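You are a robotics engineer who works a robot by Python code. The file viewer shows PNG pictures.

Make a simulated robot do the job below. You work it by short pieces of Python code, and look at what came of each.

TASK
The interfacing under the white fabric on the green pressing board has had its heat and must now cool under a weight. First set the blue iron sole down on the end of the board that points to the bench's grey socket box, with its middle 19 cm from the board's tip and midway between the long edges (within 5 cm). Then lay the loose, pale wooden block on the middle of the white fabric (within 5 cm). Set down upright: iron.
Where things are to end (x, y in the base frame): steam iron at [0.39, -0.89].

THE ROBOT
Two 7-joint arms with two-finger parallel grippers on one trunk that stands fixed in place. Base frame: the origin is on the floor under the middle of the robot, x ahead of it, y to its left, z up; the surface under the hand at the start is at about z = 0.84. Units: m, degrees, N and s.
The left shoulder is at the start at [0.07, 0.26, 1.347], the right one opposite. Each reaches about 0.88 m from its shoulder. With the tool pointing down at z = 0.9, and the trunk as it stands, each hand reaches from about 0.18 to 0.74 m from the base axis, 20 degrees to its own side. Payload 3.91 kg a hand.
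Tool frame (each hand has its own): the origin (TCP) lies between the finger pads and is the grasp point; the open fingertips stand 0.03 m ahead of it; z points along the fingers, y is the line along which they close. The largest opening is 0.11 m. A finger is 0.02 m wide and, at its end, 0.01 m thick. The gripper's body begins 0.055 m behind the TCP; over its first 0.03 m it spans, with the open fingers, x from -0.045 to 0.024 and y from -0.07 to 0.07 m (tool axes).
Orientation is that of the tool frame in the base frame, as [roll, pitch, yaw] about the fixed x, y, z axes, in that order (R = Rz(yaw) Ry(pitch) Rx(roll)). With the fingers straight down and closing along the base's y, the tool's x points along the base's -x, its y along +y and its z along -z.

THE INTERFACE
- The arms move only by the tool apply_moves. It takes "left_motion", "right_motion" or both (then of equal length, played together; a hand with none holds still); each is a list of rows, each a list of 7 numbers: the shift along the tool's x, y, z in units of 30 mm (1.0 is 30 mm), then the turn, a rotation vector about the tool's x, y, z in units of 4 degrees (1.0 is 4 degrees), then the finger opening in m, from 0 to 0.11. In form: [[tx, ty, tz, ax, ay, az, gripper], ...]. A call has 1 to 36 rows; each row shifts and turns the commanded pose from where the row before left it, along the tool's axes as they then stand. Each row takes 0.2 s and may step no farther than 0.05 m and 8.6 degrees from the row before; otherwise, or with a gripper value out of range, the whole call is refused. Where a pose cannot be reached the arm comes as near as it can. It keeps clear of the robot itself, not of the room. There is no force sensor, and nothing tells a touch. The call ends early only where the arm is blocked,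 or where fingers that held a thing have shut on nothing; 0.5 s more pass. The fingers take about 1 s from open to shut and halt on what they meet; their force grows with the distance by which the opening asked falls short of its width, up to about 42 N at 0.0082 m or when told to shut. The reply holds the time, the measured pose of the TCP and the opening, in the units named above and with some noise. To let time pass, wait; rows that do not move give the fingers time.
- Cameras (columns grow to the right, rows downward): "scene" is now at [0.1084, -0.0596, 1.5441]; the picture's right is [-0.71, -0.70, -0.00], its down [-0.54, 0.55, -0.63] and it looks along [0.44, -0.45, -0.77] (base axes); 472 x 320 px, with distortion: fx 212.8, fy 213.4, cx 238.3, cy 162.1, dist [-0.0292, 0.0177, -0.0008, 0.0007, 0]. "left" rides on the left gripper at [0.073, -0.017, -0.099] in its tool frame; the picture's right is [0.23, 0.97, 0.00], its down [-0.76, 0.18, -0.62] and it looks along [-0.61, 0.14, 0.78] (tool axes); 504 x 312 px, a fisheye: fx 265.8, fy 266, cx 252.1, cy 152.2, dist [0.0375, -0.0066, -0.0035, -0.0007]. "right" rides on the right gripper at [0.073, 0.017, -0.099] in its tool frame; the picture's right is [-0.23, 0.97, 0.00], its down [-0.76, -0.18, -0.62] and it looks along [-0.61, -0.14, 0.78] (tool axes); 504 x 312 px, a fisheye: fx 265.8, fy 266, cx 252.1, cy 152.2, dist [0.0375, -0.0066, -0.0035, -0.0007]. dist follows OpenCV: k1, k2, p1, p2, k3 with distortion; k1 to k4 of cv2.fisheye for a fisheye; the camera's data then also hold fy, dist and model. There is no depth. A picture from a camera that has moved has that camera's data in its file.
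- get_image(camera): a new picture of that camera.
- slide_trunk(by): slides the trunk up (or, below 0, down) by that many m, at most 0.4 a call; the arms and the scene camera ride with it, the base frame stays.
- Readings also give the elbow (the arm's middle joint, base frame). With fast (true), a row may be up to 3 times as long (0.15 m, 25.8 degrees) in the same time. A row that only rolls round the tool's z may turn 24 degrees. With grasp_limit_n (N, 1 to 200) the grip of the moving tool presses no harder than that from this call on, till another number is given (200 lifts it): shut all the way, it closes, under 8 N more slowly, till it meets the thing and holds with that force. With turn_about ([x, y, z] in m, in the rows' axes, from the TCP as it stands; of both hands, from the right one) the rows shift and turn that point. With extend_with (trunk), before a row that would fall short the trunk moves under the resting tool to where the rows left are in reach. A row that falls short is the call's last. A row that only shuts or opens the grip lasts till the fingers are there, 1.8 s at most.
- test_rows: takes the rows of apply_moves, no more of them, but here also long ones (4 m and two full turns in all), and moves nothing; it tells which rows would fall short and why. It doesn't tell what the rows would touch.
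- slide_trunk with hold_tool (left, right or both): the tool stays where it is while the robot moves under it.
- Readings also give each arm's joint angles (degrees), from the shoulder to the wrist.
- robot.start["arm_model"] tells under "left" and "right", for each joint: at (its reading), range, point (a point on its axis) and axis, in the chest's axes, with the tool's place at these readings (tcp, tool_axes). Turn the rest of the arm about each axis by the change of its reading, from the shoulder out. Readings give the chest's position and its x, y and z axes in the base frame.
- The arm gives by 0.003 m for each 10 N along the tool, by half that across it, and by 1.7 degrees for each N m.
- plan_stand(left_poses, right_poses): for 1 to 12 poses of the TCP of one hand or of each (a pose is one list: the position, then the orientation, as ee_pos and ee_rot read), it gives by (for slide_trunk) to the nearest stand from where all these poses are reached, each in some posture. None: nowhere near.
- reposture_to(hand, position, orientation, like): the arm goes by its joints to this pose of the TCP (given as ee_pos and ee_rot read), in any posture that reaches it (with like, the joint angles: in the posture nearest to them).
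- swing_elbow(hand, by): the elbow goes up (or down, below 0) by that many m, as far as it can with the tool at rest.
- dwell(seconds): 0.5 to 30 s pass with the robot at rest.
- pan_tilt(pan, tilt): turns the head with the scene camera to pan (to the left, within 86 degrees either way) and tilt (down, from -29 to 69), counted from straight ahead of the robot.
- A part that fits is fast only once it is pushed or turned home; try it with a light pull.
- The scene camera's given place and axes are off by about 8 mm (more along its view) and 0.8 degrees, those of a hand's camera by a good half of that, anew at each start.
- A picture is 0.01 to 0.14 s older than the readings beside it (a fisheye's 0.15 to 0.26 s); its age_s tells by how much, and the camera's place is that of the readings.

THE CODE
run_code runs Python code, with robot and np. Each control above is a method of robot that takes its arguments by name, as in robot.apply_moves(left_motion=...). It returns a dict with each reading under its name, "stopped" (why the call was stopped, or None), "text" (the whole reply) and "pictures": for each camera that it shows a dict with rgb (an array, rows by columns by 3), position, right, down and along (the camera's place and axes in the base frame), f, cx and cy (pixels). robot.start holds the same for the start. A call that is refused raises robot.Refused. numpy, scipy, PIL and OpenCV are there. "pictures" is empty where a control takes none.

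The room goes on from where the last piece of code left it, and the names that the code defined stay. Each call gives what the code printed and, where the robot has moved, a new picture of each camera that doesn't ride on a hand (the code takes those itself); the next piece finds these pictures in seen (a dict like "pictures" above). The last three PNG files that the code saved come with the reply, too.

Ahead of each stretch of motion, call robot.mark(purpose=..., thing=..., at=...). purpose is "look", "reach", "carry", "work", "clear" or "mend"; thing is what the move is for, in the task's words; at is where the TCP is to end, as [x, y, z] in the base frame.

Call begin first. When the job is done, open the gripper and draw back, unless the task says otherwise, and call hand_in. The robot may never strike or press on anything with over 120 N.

Request:
begin()

```text
The code runs in /workdir/runs/start0.
time: 0.0
left_ee_pos: [0.3807, -0.0722, 1.325]
left_ee_rot: [-180.0, 0.0, -180.0]
left_finger_gap: 0.11
left_joint angles: [154.6, -12.3, -122.8, 101.4, -24.5, 51.9, -143.0]
left_elbow: [0.2408, 0.1544, 1.6679]
right_ee_pos: [0.3392, -0.4599, 1.2653]
right_ee_rot: [-180.0, 0.1, 180.0]
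right_finger_gap: 0.1101
right_joint angles: [-5.0, 125.0, 15.0, 129.6, -71.8, 31.4, 141.0]
right_elbow: [0.1206, -0.5621, 1.5656]
trunk travel left (down, up): [-0.857, 0.083]
chest position: [0.0007, 0.0, 1.3464]
chest axes: [[1.0, 0.0, -0.0001], [0.0, 1.0, 0.0003], [0.0001, -0.0003, 1.0]]
head pan, tilt: [-45.5, 50.6]
at 0 s; pictures: scene
```

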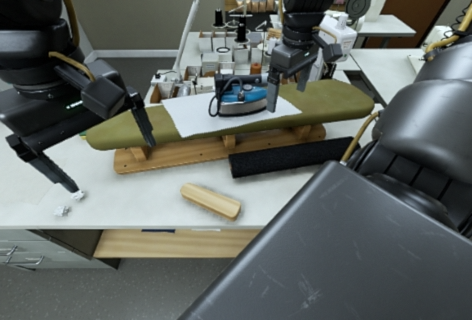

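```python
from PIL import Image
import cv2
print(robot.start.keys())
print(robot.start['text'])
print(robot.start['arm_model'])
def save(p,name,s=3):
    im=Image.fromarray(p['rgb']); im=im.resize((im.width*s,im.height*s),Image.LANCZOS); im.save(name)
P={}
for c in ['scene','left','right']:
    r=robot.get_image(camera=c)
    p=r['pictures'][c]; P[c]=p
    print({k:v for k,v in p.items() if k!='rgb'})
    save(p,c+'0.png')
```

```text
dict_keys(['stopped', 'text', 'time', 'left_ee_pos', 'left_ee_rot', 'left_finger_gap', 'left_joint angles', 'left_elbow', 'right_ee_pos', 'right_ee_rot', 'right_finger_gap', 'right_joint angles', 'right_elbow', 'trunk travel left (down, up)', 'chest position', 'chest axes', 'head pan, tilt', 'pictures', 'arm_model'])
time: 0.0
left_ee_pos: [0.3807, -0.0722, 1.325]
left_ee_rot: [-180.0, 0.0, -180.0]
left_finger_gap: 0.11
left_joint angles: [154.6, -12.3, -122.8, 101.4, -24.5, 51.9, -143.0]
left_elbow: [0.2408, 0.1544, 1.6679]
right_ee_pos: [0.3392, -0.4599, 1.2653]
right_ee_rot: [-180.0, 0.1, 180.0]
right_finger_gap: 0.1101
right_joint angles: [-5.0, 125.0, 15.0, 129.6, -71.8, 31.4, 141.0]
right_elbow: [0.1206, -0.5621, 1.5656]
trunk travel left (down, up): [-0.857, 0.083]
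chest position: [0.0007, 0.0, 1.3464]
chest axes: [[1.0, 0.0, -0.0001], [0.0, 1.0, 0.0003], [0.0001, -0.0003, 1.0]]
head pan, tilt: [-45.5, 50.6]
{'left': {'at': [154.61, -12.28, -122.82, 101.42, -24.54, 51.92, -143.0], 'range': [[-66.0, 170.0], [-23.0, 147.0], [-147.0, 147.0], [2.0, 144.0], [-84.0, 84.0], [-115.0, 115.0], [-172.0, 172.0]], 'point': [[0.0698, 0.1881, 0.0], [0.0698, 0.2605, 0.0], [0.1174, 0.2364, 0.1002], [0.2412, 0.1546, 0.3219], [0.3312, -0.0339, 0.2162], [0.3799, -0.0707, 0.1684], [0.3799, -0.0707, 0.1134]], 'axis': [[0.0, -1.0, 0.0003], [-0.9035, 0.0001, 0.4287], [-0.4189, 0.2125, -0.8828], [0.8086, 0.5296, -0.2562], [-0.4924, 0.3708, -0.7875], [0.6018, 0.7986, -0.0002], [-0.0003, 0.0005, 1.0]], 'slides': [False, False, False, False, False, False, False], 'tcp': [0.38, -0.0708, -0.0216], 'tool_axes': [[-1.0, 0.0, -0.0003], [0.0, 1.0, -0.0005], [0.0003, -0.0005, -1.0]]}, 'right': {'at': [-5.0, 125.01, 14.95, 129.56, -71.79, 31.41, 141.01], 'range': [[-66.0, 170.0], [-23.0, 147.0], [-147.0, 147.0], [2.0, 144.0], [-84.0, 84.0], [-115.0, 115.0], [-172.0, 172.0]], 'point': [[0.0698, -0.1874, 0.0001], [0.0698, -0.2598, 0.0001], [0.0755, -0.3528, 0.0651], [0.1192, -0.5651, 0.2204], [0.3078, -0.4342, 0.1747], [0.3393, -0.4596, 0.1085], [0.3393, -0.4596, 0.0535]], 'axis': [[0.0, -1.0, 0.0003], [-0.9962, 0.0, 0.0871], [0.0499, -0.8189, 0.5718], [-0.1882, 0.5546, 0.8106], [0.6632, -0.537, 0.5213], [0.6293, 0.7772, 0.0], [0.0001, -0.0001, -1.0]], 'slides': [False, False, False, False, False, False, False], 'tcp': [0.3393, -0.4597, -0.0815], 'tool_axes': [[-1.0, 0.0001, -0.0001], [0.0001, 1.0, -0.0001], [0.0001, -0.0001, -1.0]]}}
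{'position': array([ 0.1084, -0.0596,  1.5441]), 'right': array([-7.133e-01, -7.008e-01, -1.000e-04]), 'down': array([-0.542 ,  0.5518, -0.6339]), 'along': array([ 0.4443, -0.4521, -0.7734]), 'f': 212.8, 'cx': 238.3, 'cy': 162.1, 'fy': 213.4, 'dist': array([-0.0292,  0.0177, -0.0008,  0.0007,  0.    ]), 'model': 'radial', 'age_s': 0.024}
{'position': array([ 0.3057, -0.0877,  1.4237]), 'right': array([-2.280e-01,  9.736e-01, -9.000e-04]), 'down': array([0.7614, 0.1789, 0.6231]), 'along': array([ 0.6069,  0.1413, -0.7821]), 'f': 265.8, 'cx': 252.1, 'cy': 152.2, 'fy': 266.0, 'dist': array([ 0.0375, -0.0066, -0.0035, -0.0007]), 'model': 'fisheye', 'age_s': 0.203}
{'position': array([ 0.2659, -0.4423,  1.3624]), 'right': array([0.2277, 0.9737, 0.0012]), 'down': array([ 0.7615, -0.1789,  0.6231]), 'along': array([ 0.6069, -0.1409, -0.7822]), 'f': 265.8, 'cx': 252.1, 'cy': 152.2, 'fy': 266.0, 'dist': array([ 0.0375, -0.0066, -0.0035, -0.0007]), 'model': 'fisheye', 'age_s': 0.2}
at 0 s; pictures: scene0.png, left0.png, right0.png
```

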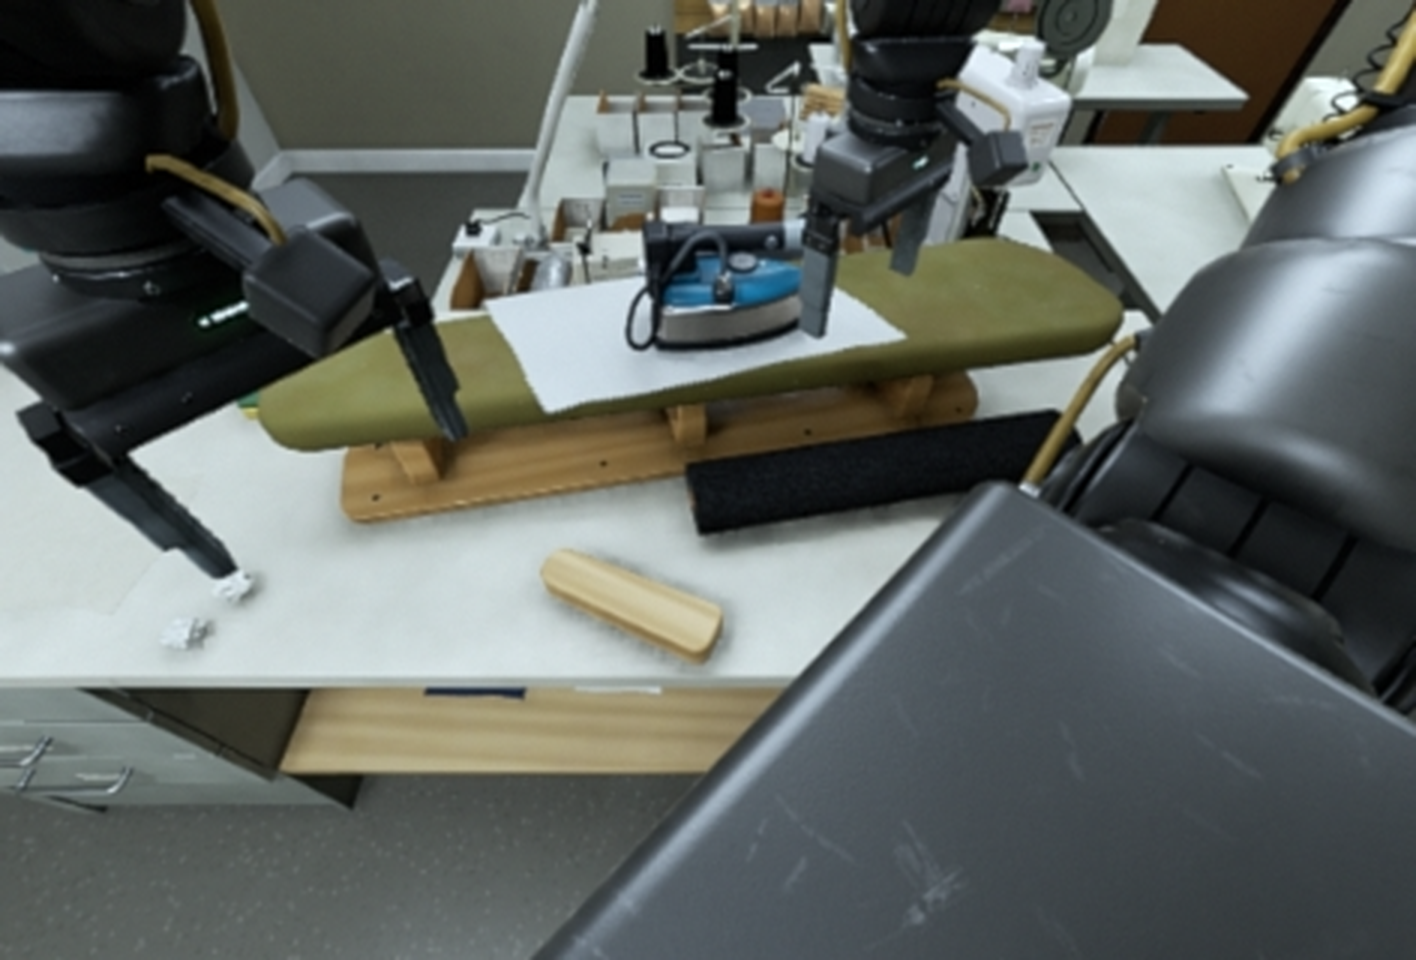

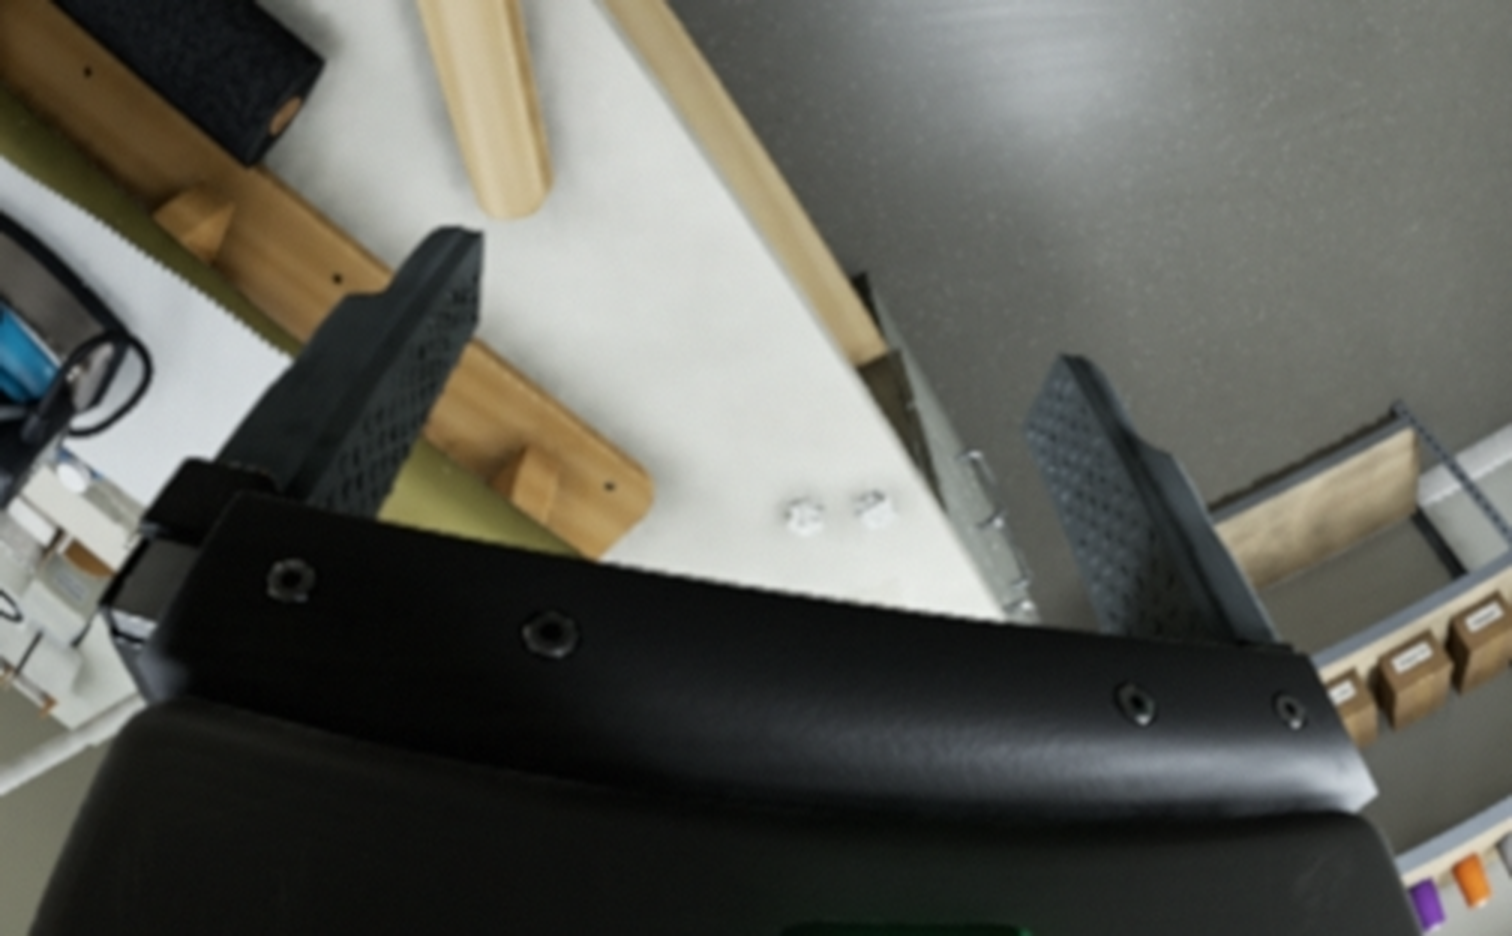

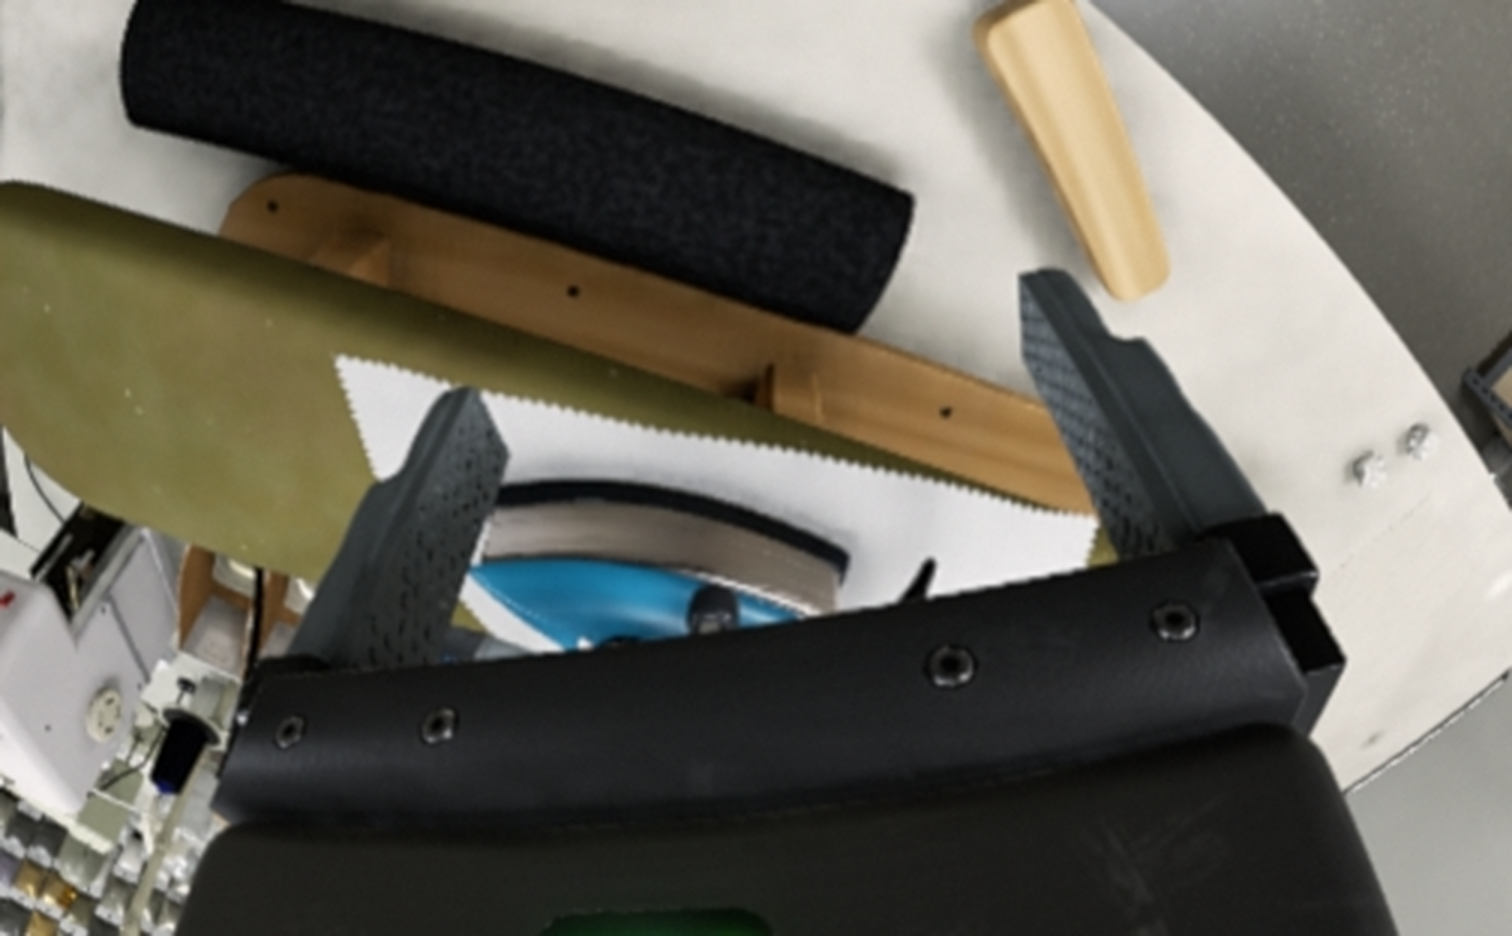

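```python
from scipy.spatial.transform import Rotation as Rot
from PIL import ImageDraw
def KK(p): return np.array([[p['f'],0,p['cx']],[0,p['fy'],p['cy']],[0,0,1.]])
def Rm(p):
    M=np.array([p['right'],p['down'],p['along']]).T
    u,s,vt=np.linalg.svd(M); return u@vt
def ray(p,u,v):
    pt=np.array([[[u,v]]],float)
    if p['model']=='fisheye': n=cv2.fisheye.undistortPoints(pt,KK(p),np.array(p['dist'],float))[0,0]
    else: n=cv2.undistortPoints(pt,KK(p),np.array(p['dist'],float))[0,0]
    d=Rm(p)@np.array([n[0],n[1],1]); return d/np.linalg.norm(d)
def onz(p,u,v,z):
    d=ray(p,u,v); o=np.array(p['position']); return o+d*(z-o[2])/d[2]
def proj(p,X):
    X=np.atleast_2d(np.array(X,float)); C=(X-p['position'])@Rm(p)
    if p['model']=='fisheye': return cv2.fisheye.projectPoints(C[None],np.zeros(3),np.zeros(3),KK(p),np.array(p['dist'],float))[0][0]
    return cv2.projectPoints(C,np.zeros(3),np.zeros(3),KK(p),np.array(p['dist'],float))[0][:,0]
def tri(*obs):
    A=np.zeros((3,3));b=np.zeros(3)
    L=[]
    for p,u,v in obs:
        d=ray(p,u,v);M=np.eye(3)-np.outer(d,d);A+=M;b+=M@p['position'];L.append((M,p['position']))
    X=np.linalg.solve(A,b); return X.round(4),[round(float(np.linalg.norm(M@(X-o))),4) for M,o in L]
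def avg(c,n=6):
    ps=[robot.get_image(camera=c)['pictures'][c] for i in range(n)]
    p=dict(ps[-1]); p['rgb']=np.mean([q['rgb'] for q in ps],0).astype(np.uint8)
    for k in ['position','right','down','along']: p[k]=np.mean([q[k] for q in ps],0)
    return p
def crop(p,box,name,s=8,pts=None,gamma=1.0,step=10):
    x0,y0,x1,y1=box
    a=(255*(p['rgb']/255.)**gamma).astype(np.uint8)
    im=Image.fromarray(a).crop(box).resize(((x1-x0)*s,(y1-y0)*s),Image.BICUBIC)
    d=ImageDraw.Draw(im)
    for x in range((x0+step-1)//step*step,x1,step):
        X=(x-x0+.5)*s; d.line([(X,0),(X,8)],fill='yellow'); d.text((X+2,8),str(x),fill='red')
        for y in range((y0+step-1)//step*step,y1,step):
            Y=(y-y0+.5)*s; d.ellipse([X-1,Y-1,X+1,Y+1],fill='yellow')
    for y in range((y0+step-1)//step*step,y1,step):
        Y=(y-y0+.5)*s; d.line([(0,Y),(8,Y)],fill='yellow'); d.text((10,Y-4),str(y),fill='red')
    if pts is not None:
        for u,v in pts:
            X=(u-x0+.5)*s;Y=(v-y0+.5)*s; d.ellipse([X-3,Y-3,X+3,Y+3],outline='red',fill='red')
    im.save(name)
S0=avg('scene');L0=avg('left');R0=avg('right')
crop(S0,(150,50,320,150),'a.png',9,gamma=0.7)
crop(S0,(270,30,420,150),'b.png',9)
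crop(S0,(60,110,260,230),'c.png',7)
```

```text
at 0 s; pictures: a.png, b.png, c.png
```

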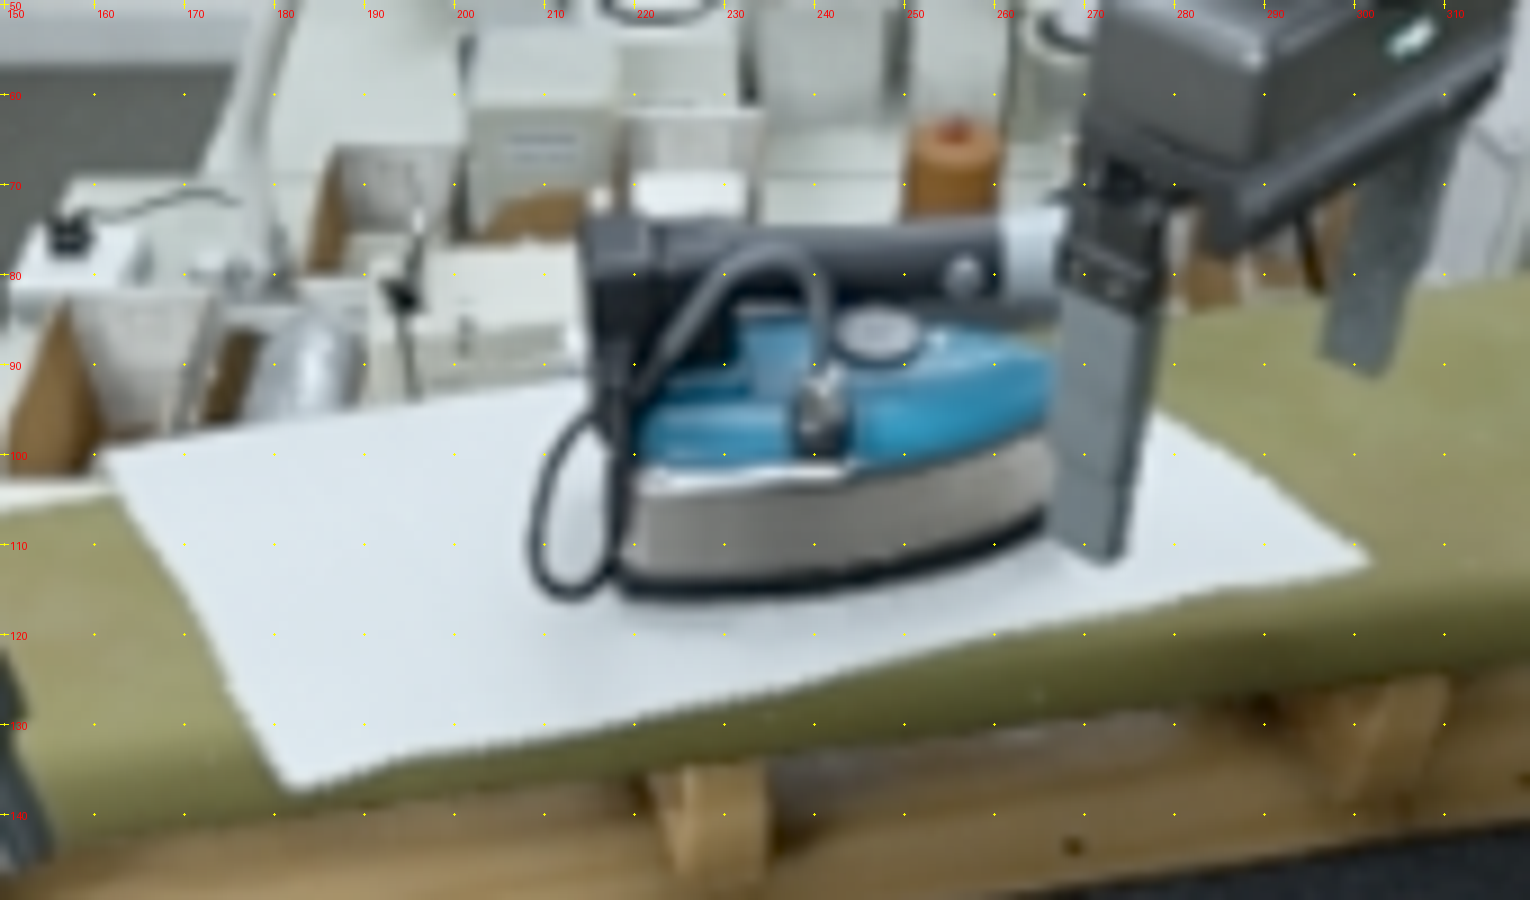

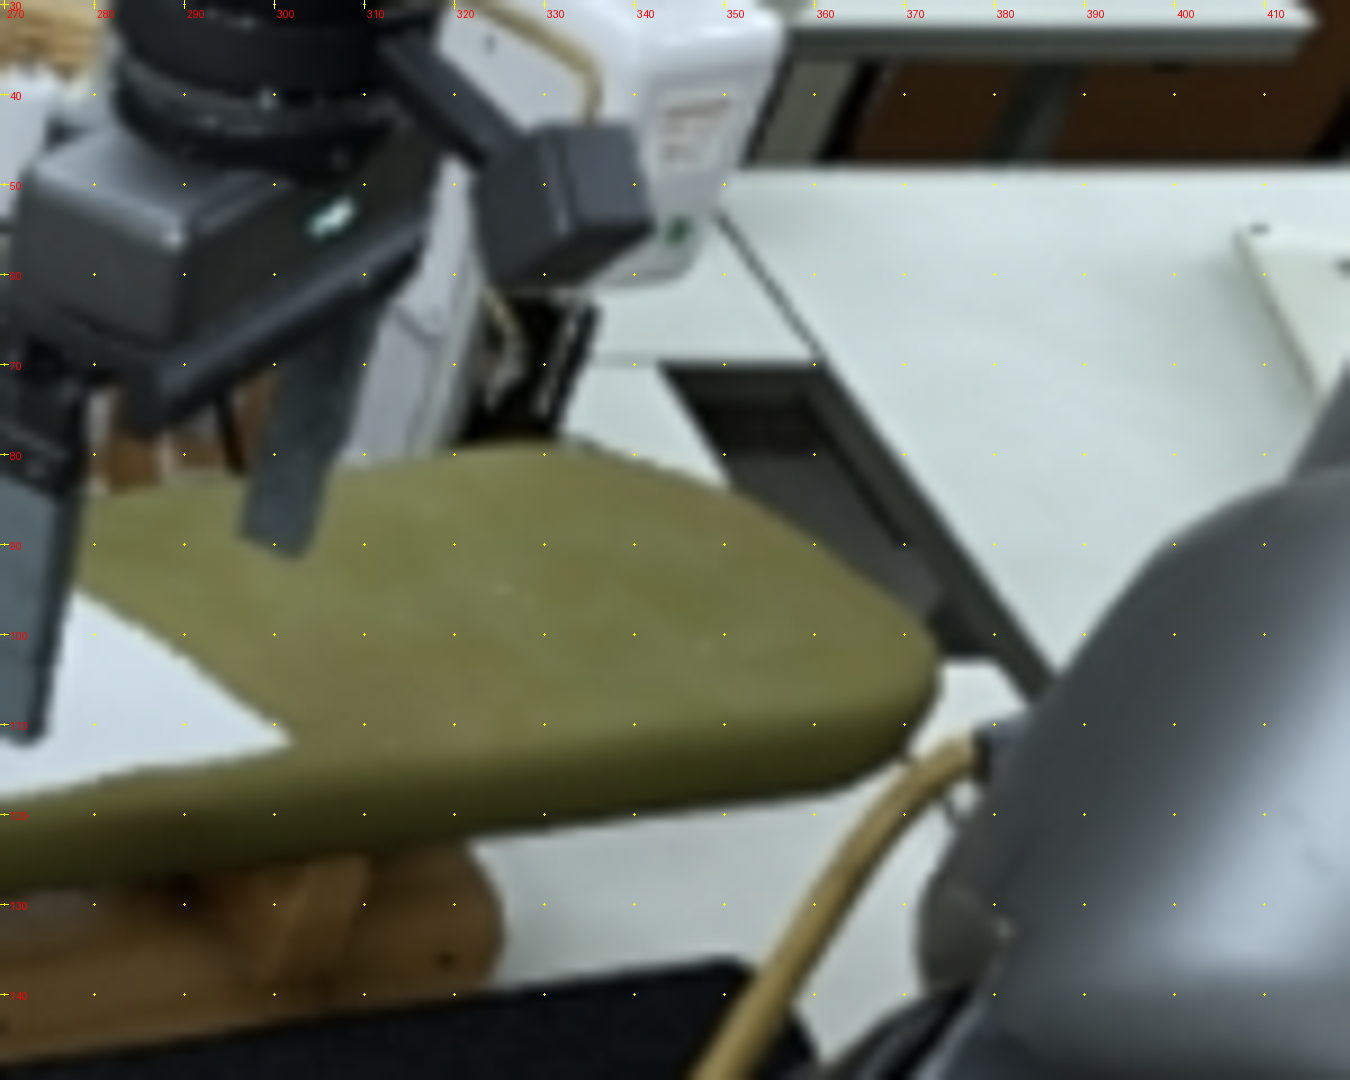

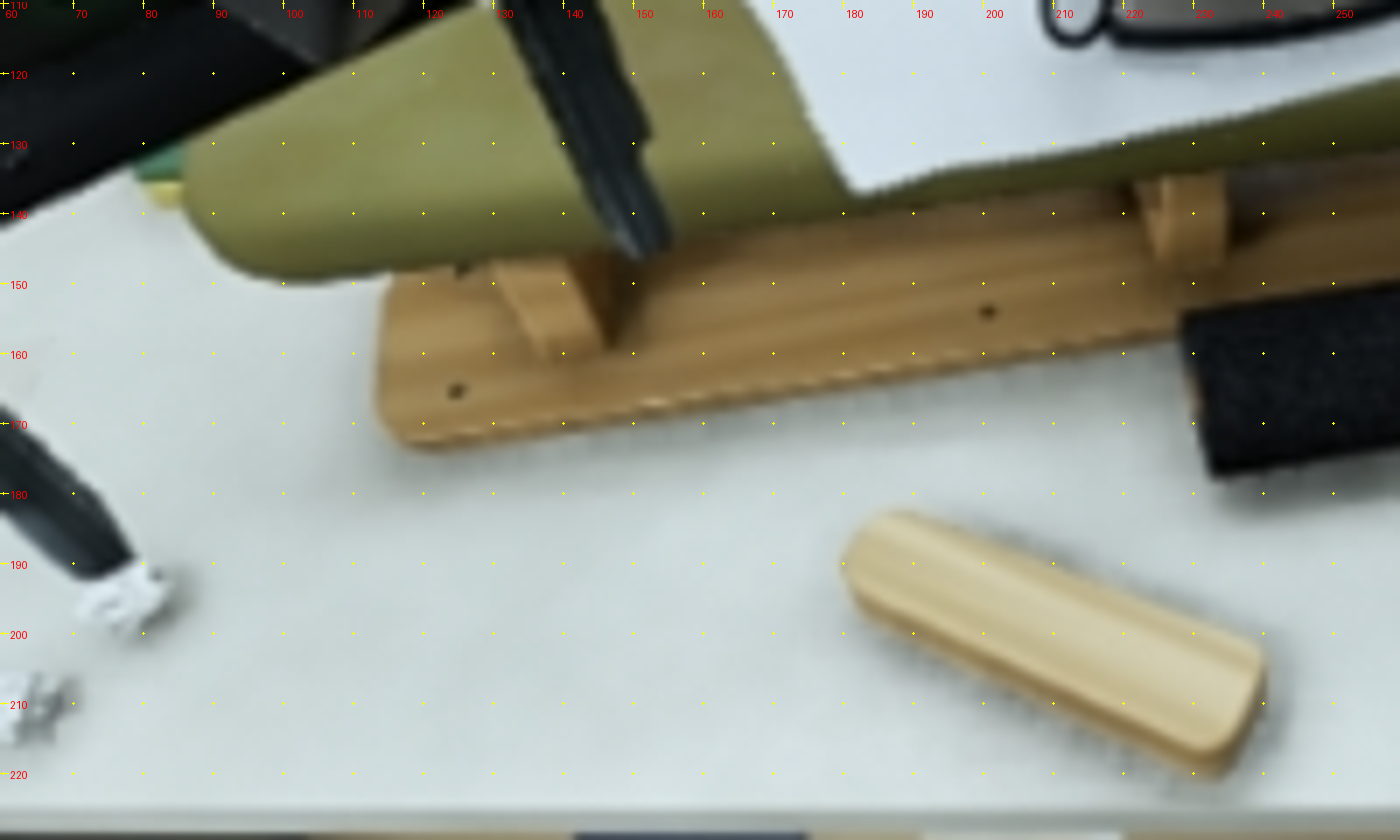

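```python
crop(R0,(70,40,400,230),'a.png',5,gamma=0.7)
crop(L0,(0,0,230,200),'b.png',6,gamma=0.7)
crop(R0,(300,0,504,180),'c.png',6)
def q(u,v): return ((u+.5)/3-.5,(v+.5)/3-.5)
print('screw1',tri((S0,124.8,165.3),(L0,*q(609,486))))
print('screw2',tri((S0,200.7,154),(L0,*q(337,278)),(R0,*q(945,412))))
print('screw3',tri((S0,268.9,143.6),(L0,*q(87,71)),(R0,*q(573,291))))
print('screw4',tri((S0,319,136.1),(R0,*q(272,206))))
print('fab corner',tri((S0,302,112.2),(R0,*q(335,355))))
print('fab corner2',tri((S0,181.5,137.5),(R0,*q(1098,515))))
for z in [0.95,1.0,1.05]: print(proj(S0,[0.39,-0.89,z]),proj(R0,[0.39,-0.89,z]))
```

```text
screw1 (array([ 0.7154, -0.109 ,  0.9641]), [0.0, 0.0])
screw2 (array([ 0.6449, -0.3776,  0.8572]), [0.0043, 0.0062, 0.0022])
screw3 (array([ 0.4722, -0.6214,  0.8683]), [0.0027, 0.0055, 0.0032])
screw4 (array([ 0.3423, -0.8158,  0.8724]), [0.0038, 0.0038])
fab corner (array([ 0.3963, -0.6907,  1.0459]), [0.0029, 0.0029])
fab corner2 (array([ 0.632 , -0.3065,  1.0156]), [0.0022, 0.0022])
[[322.4329168  110.23805372]] [[ 57.2989756  112.86114305]]
[[325.90691414 100.79128784]] [[ 44.38928845 126.1141346 ]]
[[329.6768705   90.53357721]] [[ 30.39335158 141.29026294]]
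at 0 s; pictures: a.png, b.png, c.png
```

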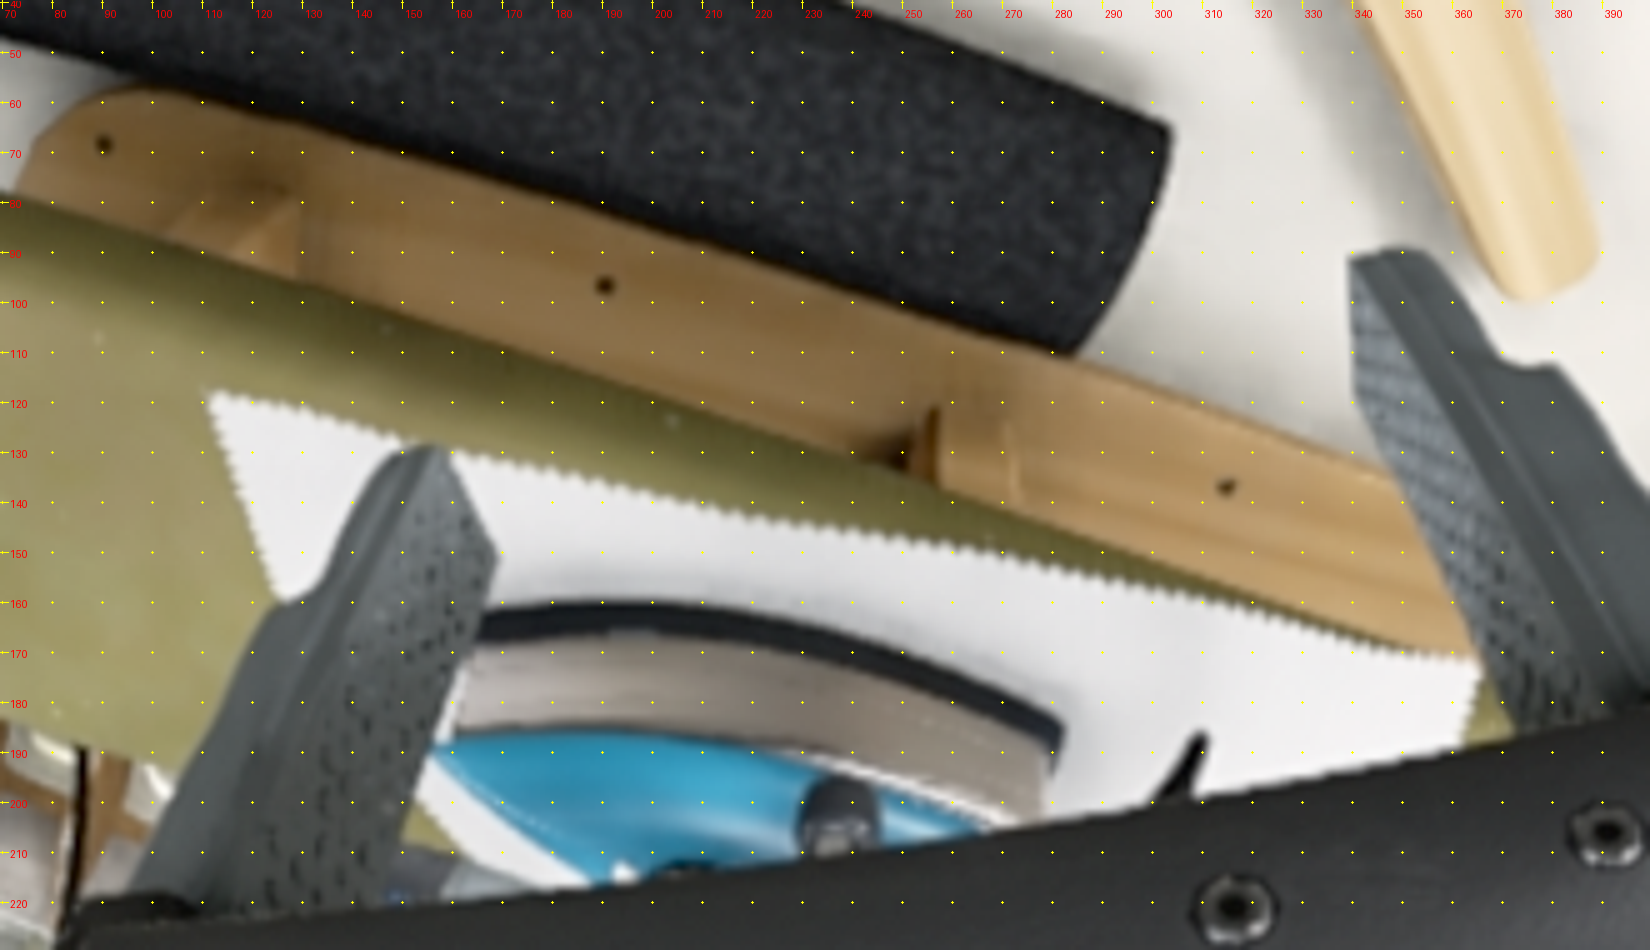

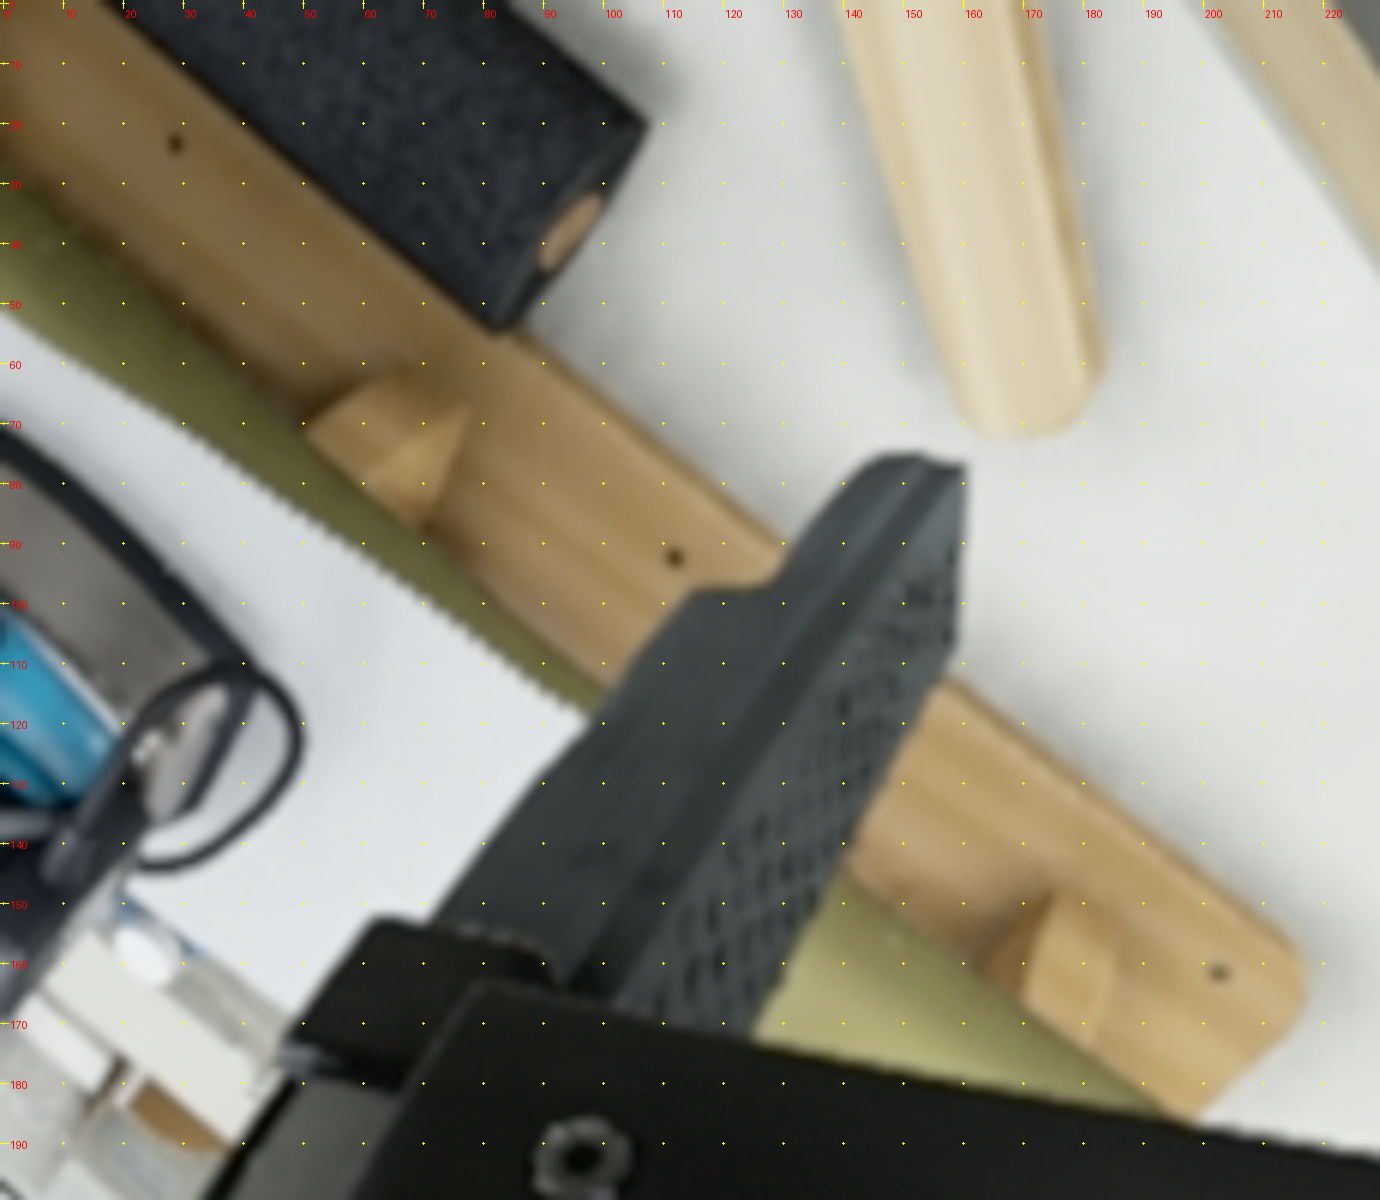

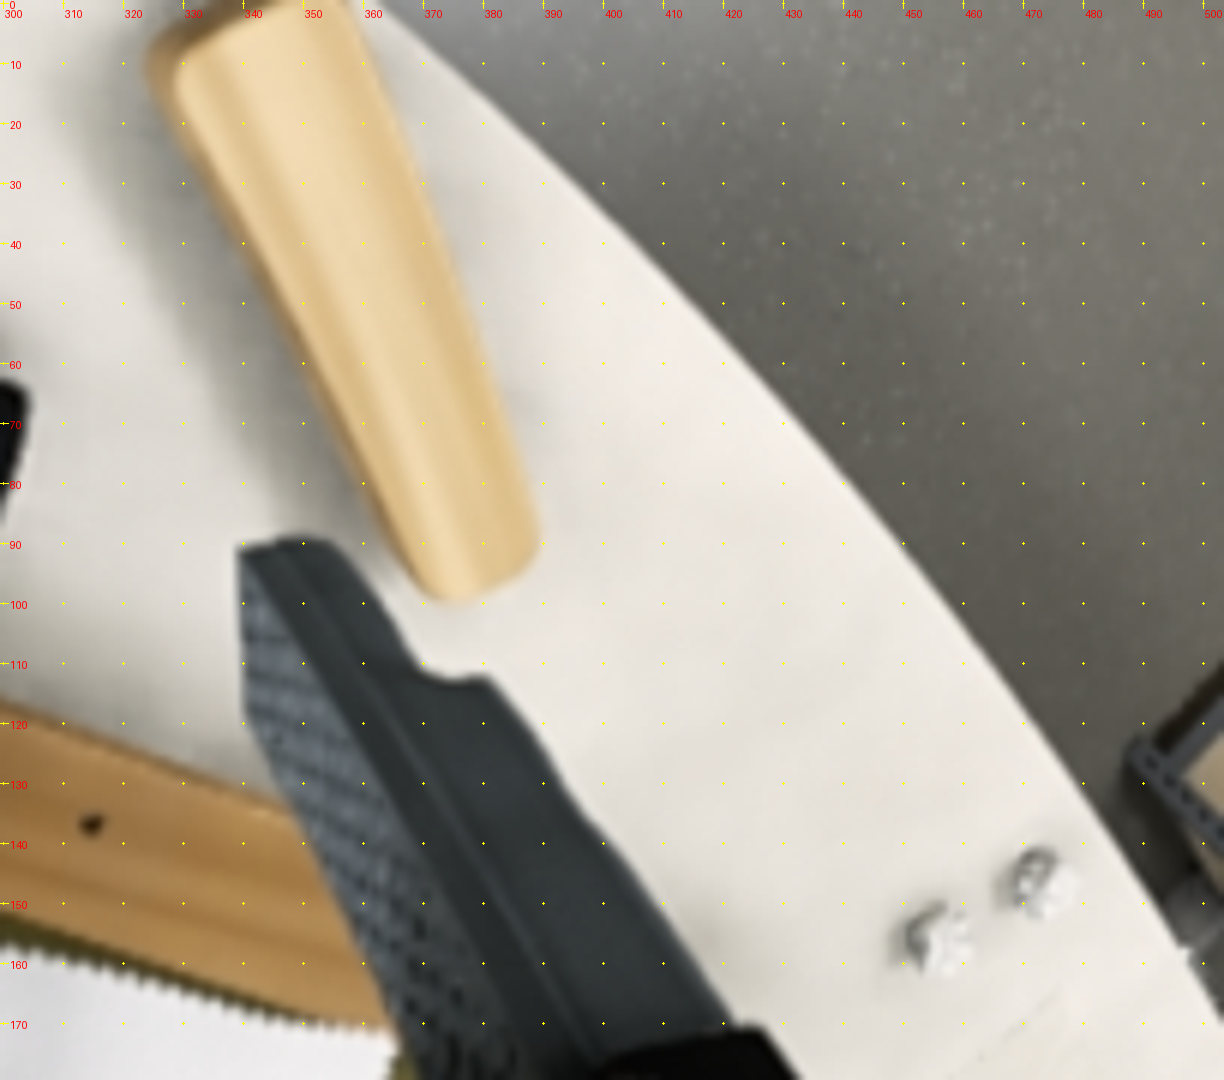

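```python
from scipy.optimize import least_squares
def corr(p,c):
    q_=dict(p); R=Rm(p); R2=R@Rot.from_rotvec(c[3:]).as_matrix()
    q_['position']=np.array(p['position'])+R@c[:3]; q_['right'],q_['down'],q_['along']=R2.T
    return q_
views={'S0':(S0,0),'L0':(L0,1),'R0':(R0,2)}
obs={'s1':{'S0':(124.8,165.3),'L0':(202.6,161.5)},
's2':{'S0':(200.7,154),'L0':(111.9,92.3),'R0':(314.8,136.9)},
's3':{'S0':(268.9,143.6),'L0':(28.8,23.4),'R0':(190.5,96.6)},
's4':{'S0':(319,136.1),'R0':(90.3,68.3)},
'f1':{'S0':(302.3,112.2),'R0':(110.8,117.8)},
'f2':{'S0':(181.3,137.7),'R0':(366,171.5)},
'sp1':{'S0':(264.8,126.8),'R0':(204,123.6),'L0':(7,40)},
'b1':{'S0':(77.3,194.7),'R0':(456.5,156.3),'L0':q(803,516)},
'b2':{'S0':(61.5,210.7),'R0':(473,146.7),'L0':q(873,508)},
'heel':{'S0':(218,116),'R0':(282,184),'L0':(42.5,111)},
}
def BA(extra=None):
    names=list(obs)
    X0=[tri(*[(views[v][0],*uv) for v,uv in obs[n].items()])[0] for n in names]
    def res(x):
        cs=x[:18].reshape(3,6); X=dict(zip(names,x[18:].reshape(-1,3))); r=[]
        V={v:corr(p,cs[i]) for v,(p,i) in views.items()}
        for n in names:
            w=0.35 if n[0]=='s' else 0.8
            for v,uv in obs[n].items(): r+=list((proj(V[v],X[n])[0]-uv)/w)
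        for i,(a,b) in enumerate([(0.005,0.5),(0.003,0.3),(0.003,0.3)]):
            r+=list(cs[i,:3]/a)+list(cs[i,3:]/np.radians(b))
        zs=np.array([X[k][2] for k in ['s1','s2','s3','s4']]); r+=list((zs-zs.mean())/0.001)
        if extra: r+=extra(X,V)
        return np.array(r)
    s=least_squares(res,np.r_[np.zeros(18),np.ravel(X0)],x_scale=0.01)
    cs=s.x[:18].reshape(3,6); X=dict(zip(names,s.x[18:].reshape(-1,3)))
    print('cost',s.cost); print(np.c_[cs[:,:3]*1000,np.degrees(cs[:,3:])].round(2))
    for n in names: print(n,X[n].round(4))
    return cs,X
cs,X=BA()
S,L,R=corr(S0,cs[0]),corr(L0,cs[1]),corr(R0,cs[2])
def ortho(p,z,xr,yr,name,res=0.001,gamma=1.0,step=0.05,pts=None):
    xs=np.arange(xr[1],xr[0],-res); ys=np.arange(yr[1],yr[0],-res)
    Y,Xg=np.meshgrid(ys,xs); P3=np.stack([Xg,Y,np.full_like(Y,z)],-1).reshape(-1,3)
    uv=proj(p,P3).reshape(len(xs),len(ys),2).astype(np.float32)
    a=(255*(p['rgb']/255.)**gamma).astype(np.uint8)
    im=Image.fromarray(cv2.remap(a,uv[...,0],uv[...,1],cv2.INTER_CUBIC)); d=ImageDraw.Draw(im)
    for x in np.arange(np.ceil(xr[0]/step)*step,xr[1],step):
        r_=(xr[1]-x)/res; d.text((2,r_-5),'%.2f'%x,fill='red')
        for y in np.arange(np.ceil(yr[0]/step)*step,yr[1],step):
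            c_=(yr[1]-y)/res; d.ellipse([c_-1,r_-1,c_+1,r_+1],fill='red'); d.text((c_-12,2),'%.2f'%y,fill='red')
    if pts is not None:
        for pt in pts:
            r_=(xr[1]-pt[0])/res;c_=(yr[1]-pt[1])/res; d.ellipse([c_-5,r_-5,c_+5,r_+5],outline='magenta',width=2)
    im.save(name)
ortho(S,1.04,(0.15,1.0),(-1.2,0.1),'a.png',pts=[(0.39,-0.89)])
ortho(S,0.88,(0.25,0.65),(-0.5,-0.1),'b.png',res=0.0005)
ortho(R,0.88,(0.25,0.65),(-0.5,-0.1),'c.png',res=0.0005)
```

```text
cost 5.292192713383413
[[-0.37  1.71  2.74 -0.37 -0.11 -0.25]
 [-0.39  2.11  2.6  -0.32  0.12 -0.01]
 [-1.13 -1.42 -3.53  0.11 -0.03 -0.07]]
s1 [ 0.8279 -0.1123  0.8463]
s2 [ 0.6514 -0.3772  0.8461]
s3 [ 0.4809 -0.6321  0.8465]
s4 [ 0.3458 -0.8356  0.8463]
f1 [ 0.407  -0.7154  1.0173]
f2 [ 0.6355 -0.3028  1.0066]
sp1 [ 0.4767 -0.5767  0.9844]
b1 [0.83   0.083  0.8392]
b2 [0.808  0.1499 0.8345]
heel [ 0.6185 -0.4683  1.0174]
at 0 s; pictures: a.png, b.png, c.png
```

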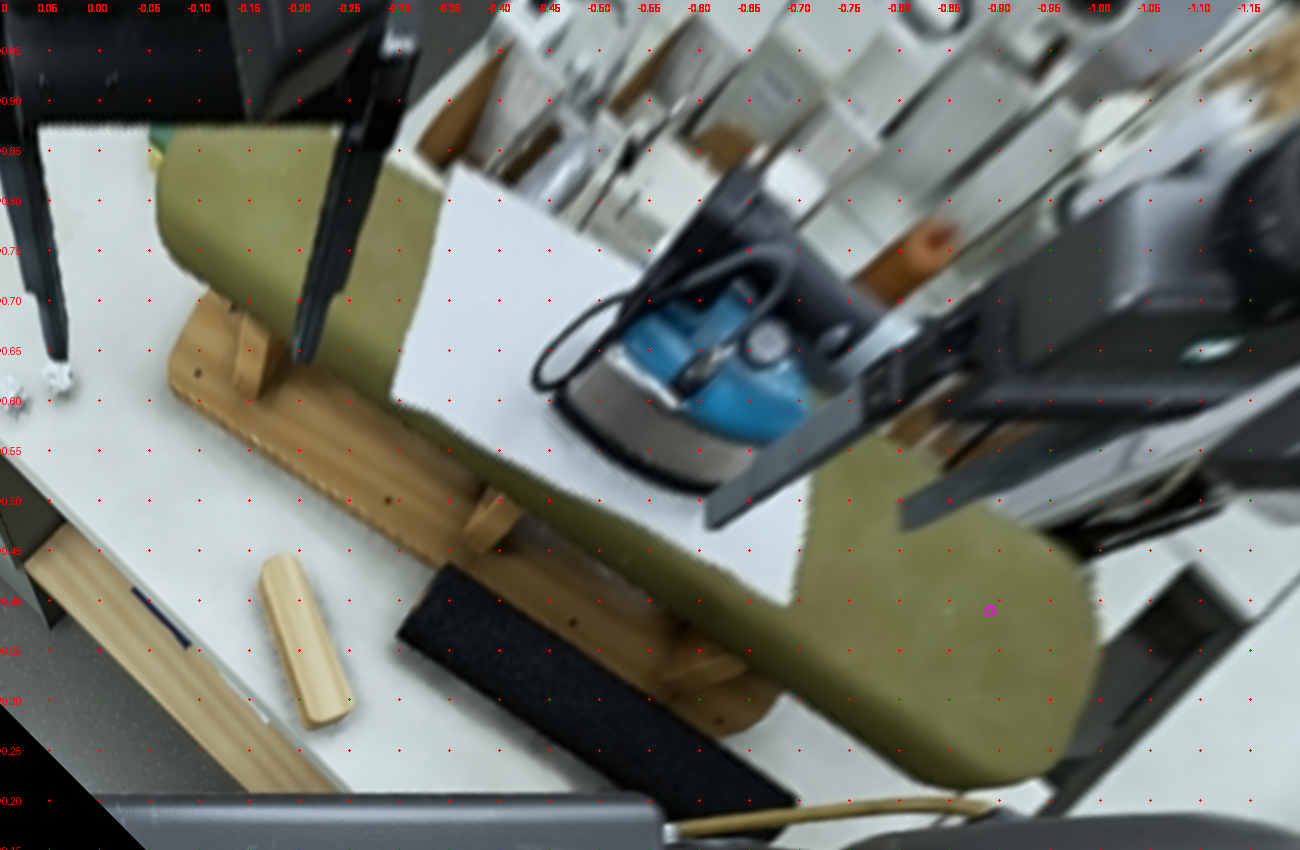

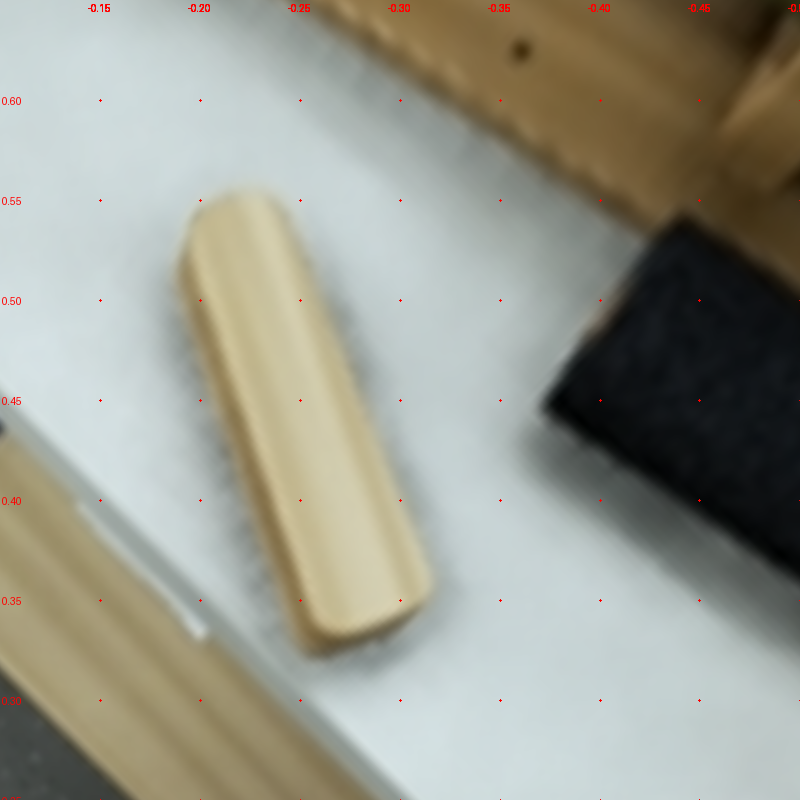

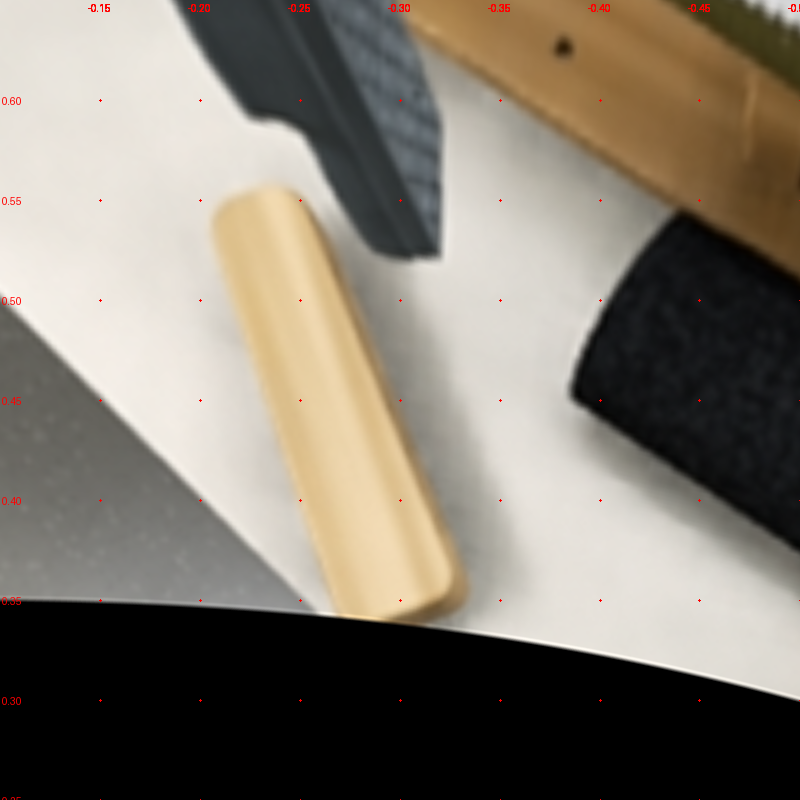

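```python
def pose(r,h): return np.array(r[h+'_ee_pos']),Rot.from_euler('xyz',r[h+'_ee_rot'],degrees=True).as_matrix()
def tips(r,h):
    p,R_=pose(r,h); g=r[h+'_finger_gap']/2
    return np.array([p+R_@np.array([x,s*(g+t),0.03]) for s in(-1,1) for x in(-.01,.01) for t in(0,.01)])
st=robot.start
crop(S,(255,70,315,120),'a.png',16,pts=proj(S,tips(st,'right')),step=5)
crop(S,(55,125,165,205),'b.png',12,pts=proj(S,tips(st,'left')),step=5,gamma=.6)
crop(R,(120,70,390,180),'c.png',6,pts=proj(R,tips(st,'right')),gamma=.6)
print(proj(S,tips(st,'right')).round(1),proj(S0,tips(st,'right')).round(1))
```

```text
[[296.2  88. ]
 [298.5  86.5]
 [302.8  91.2]
 [305.   89.6]
 [269.  106.5]
 [266.3 108.4]
 [275.7 110.3]
 [273.  112.2]] [[294.9  90.4]
 [297.1  88.9]
 [301.4  93.5]
 [303.6  91.9]
 [268.  108.9]
 [265.3 110.8]
 [274.7 112.6]
 [272.  114.6]]
at 0 s; pictures: a.png, b.png, c.png
```

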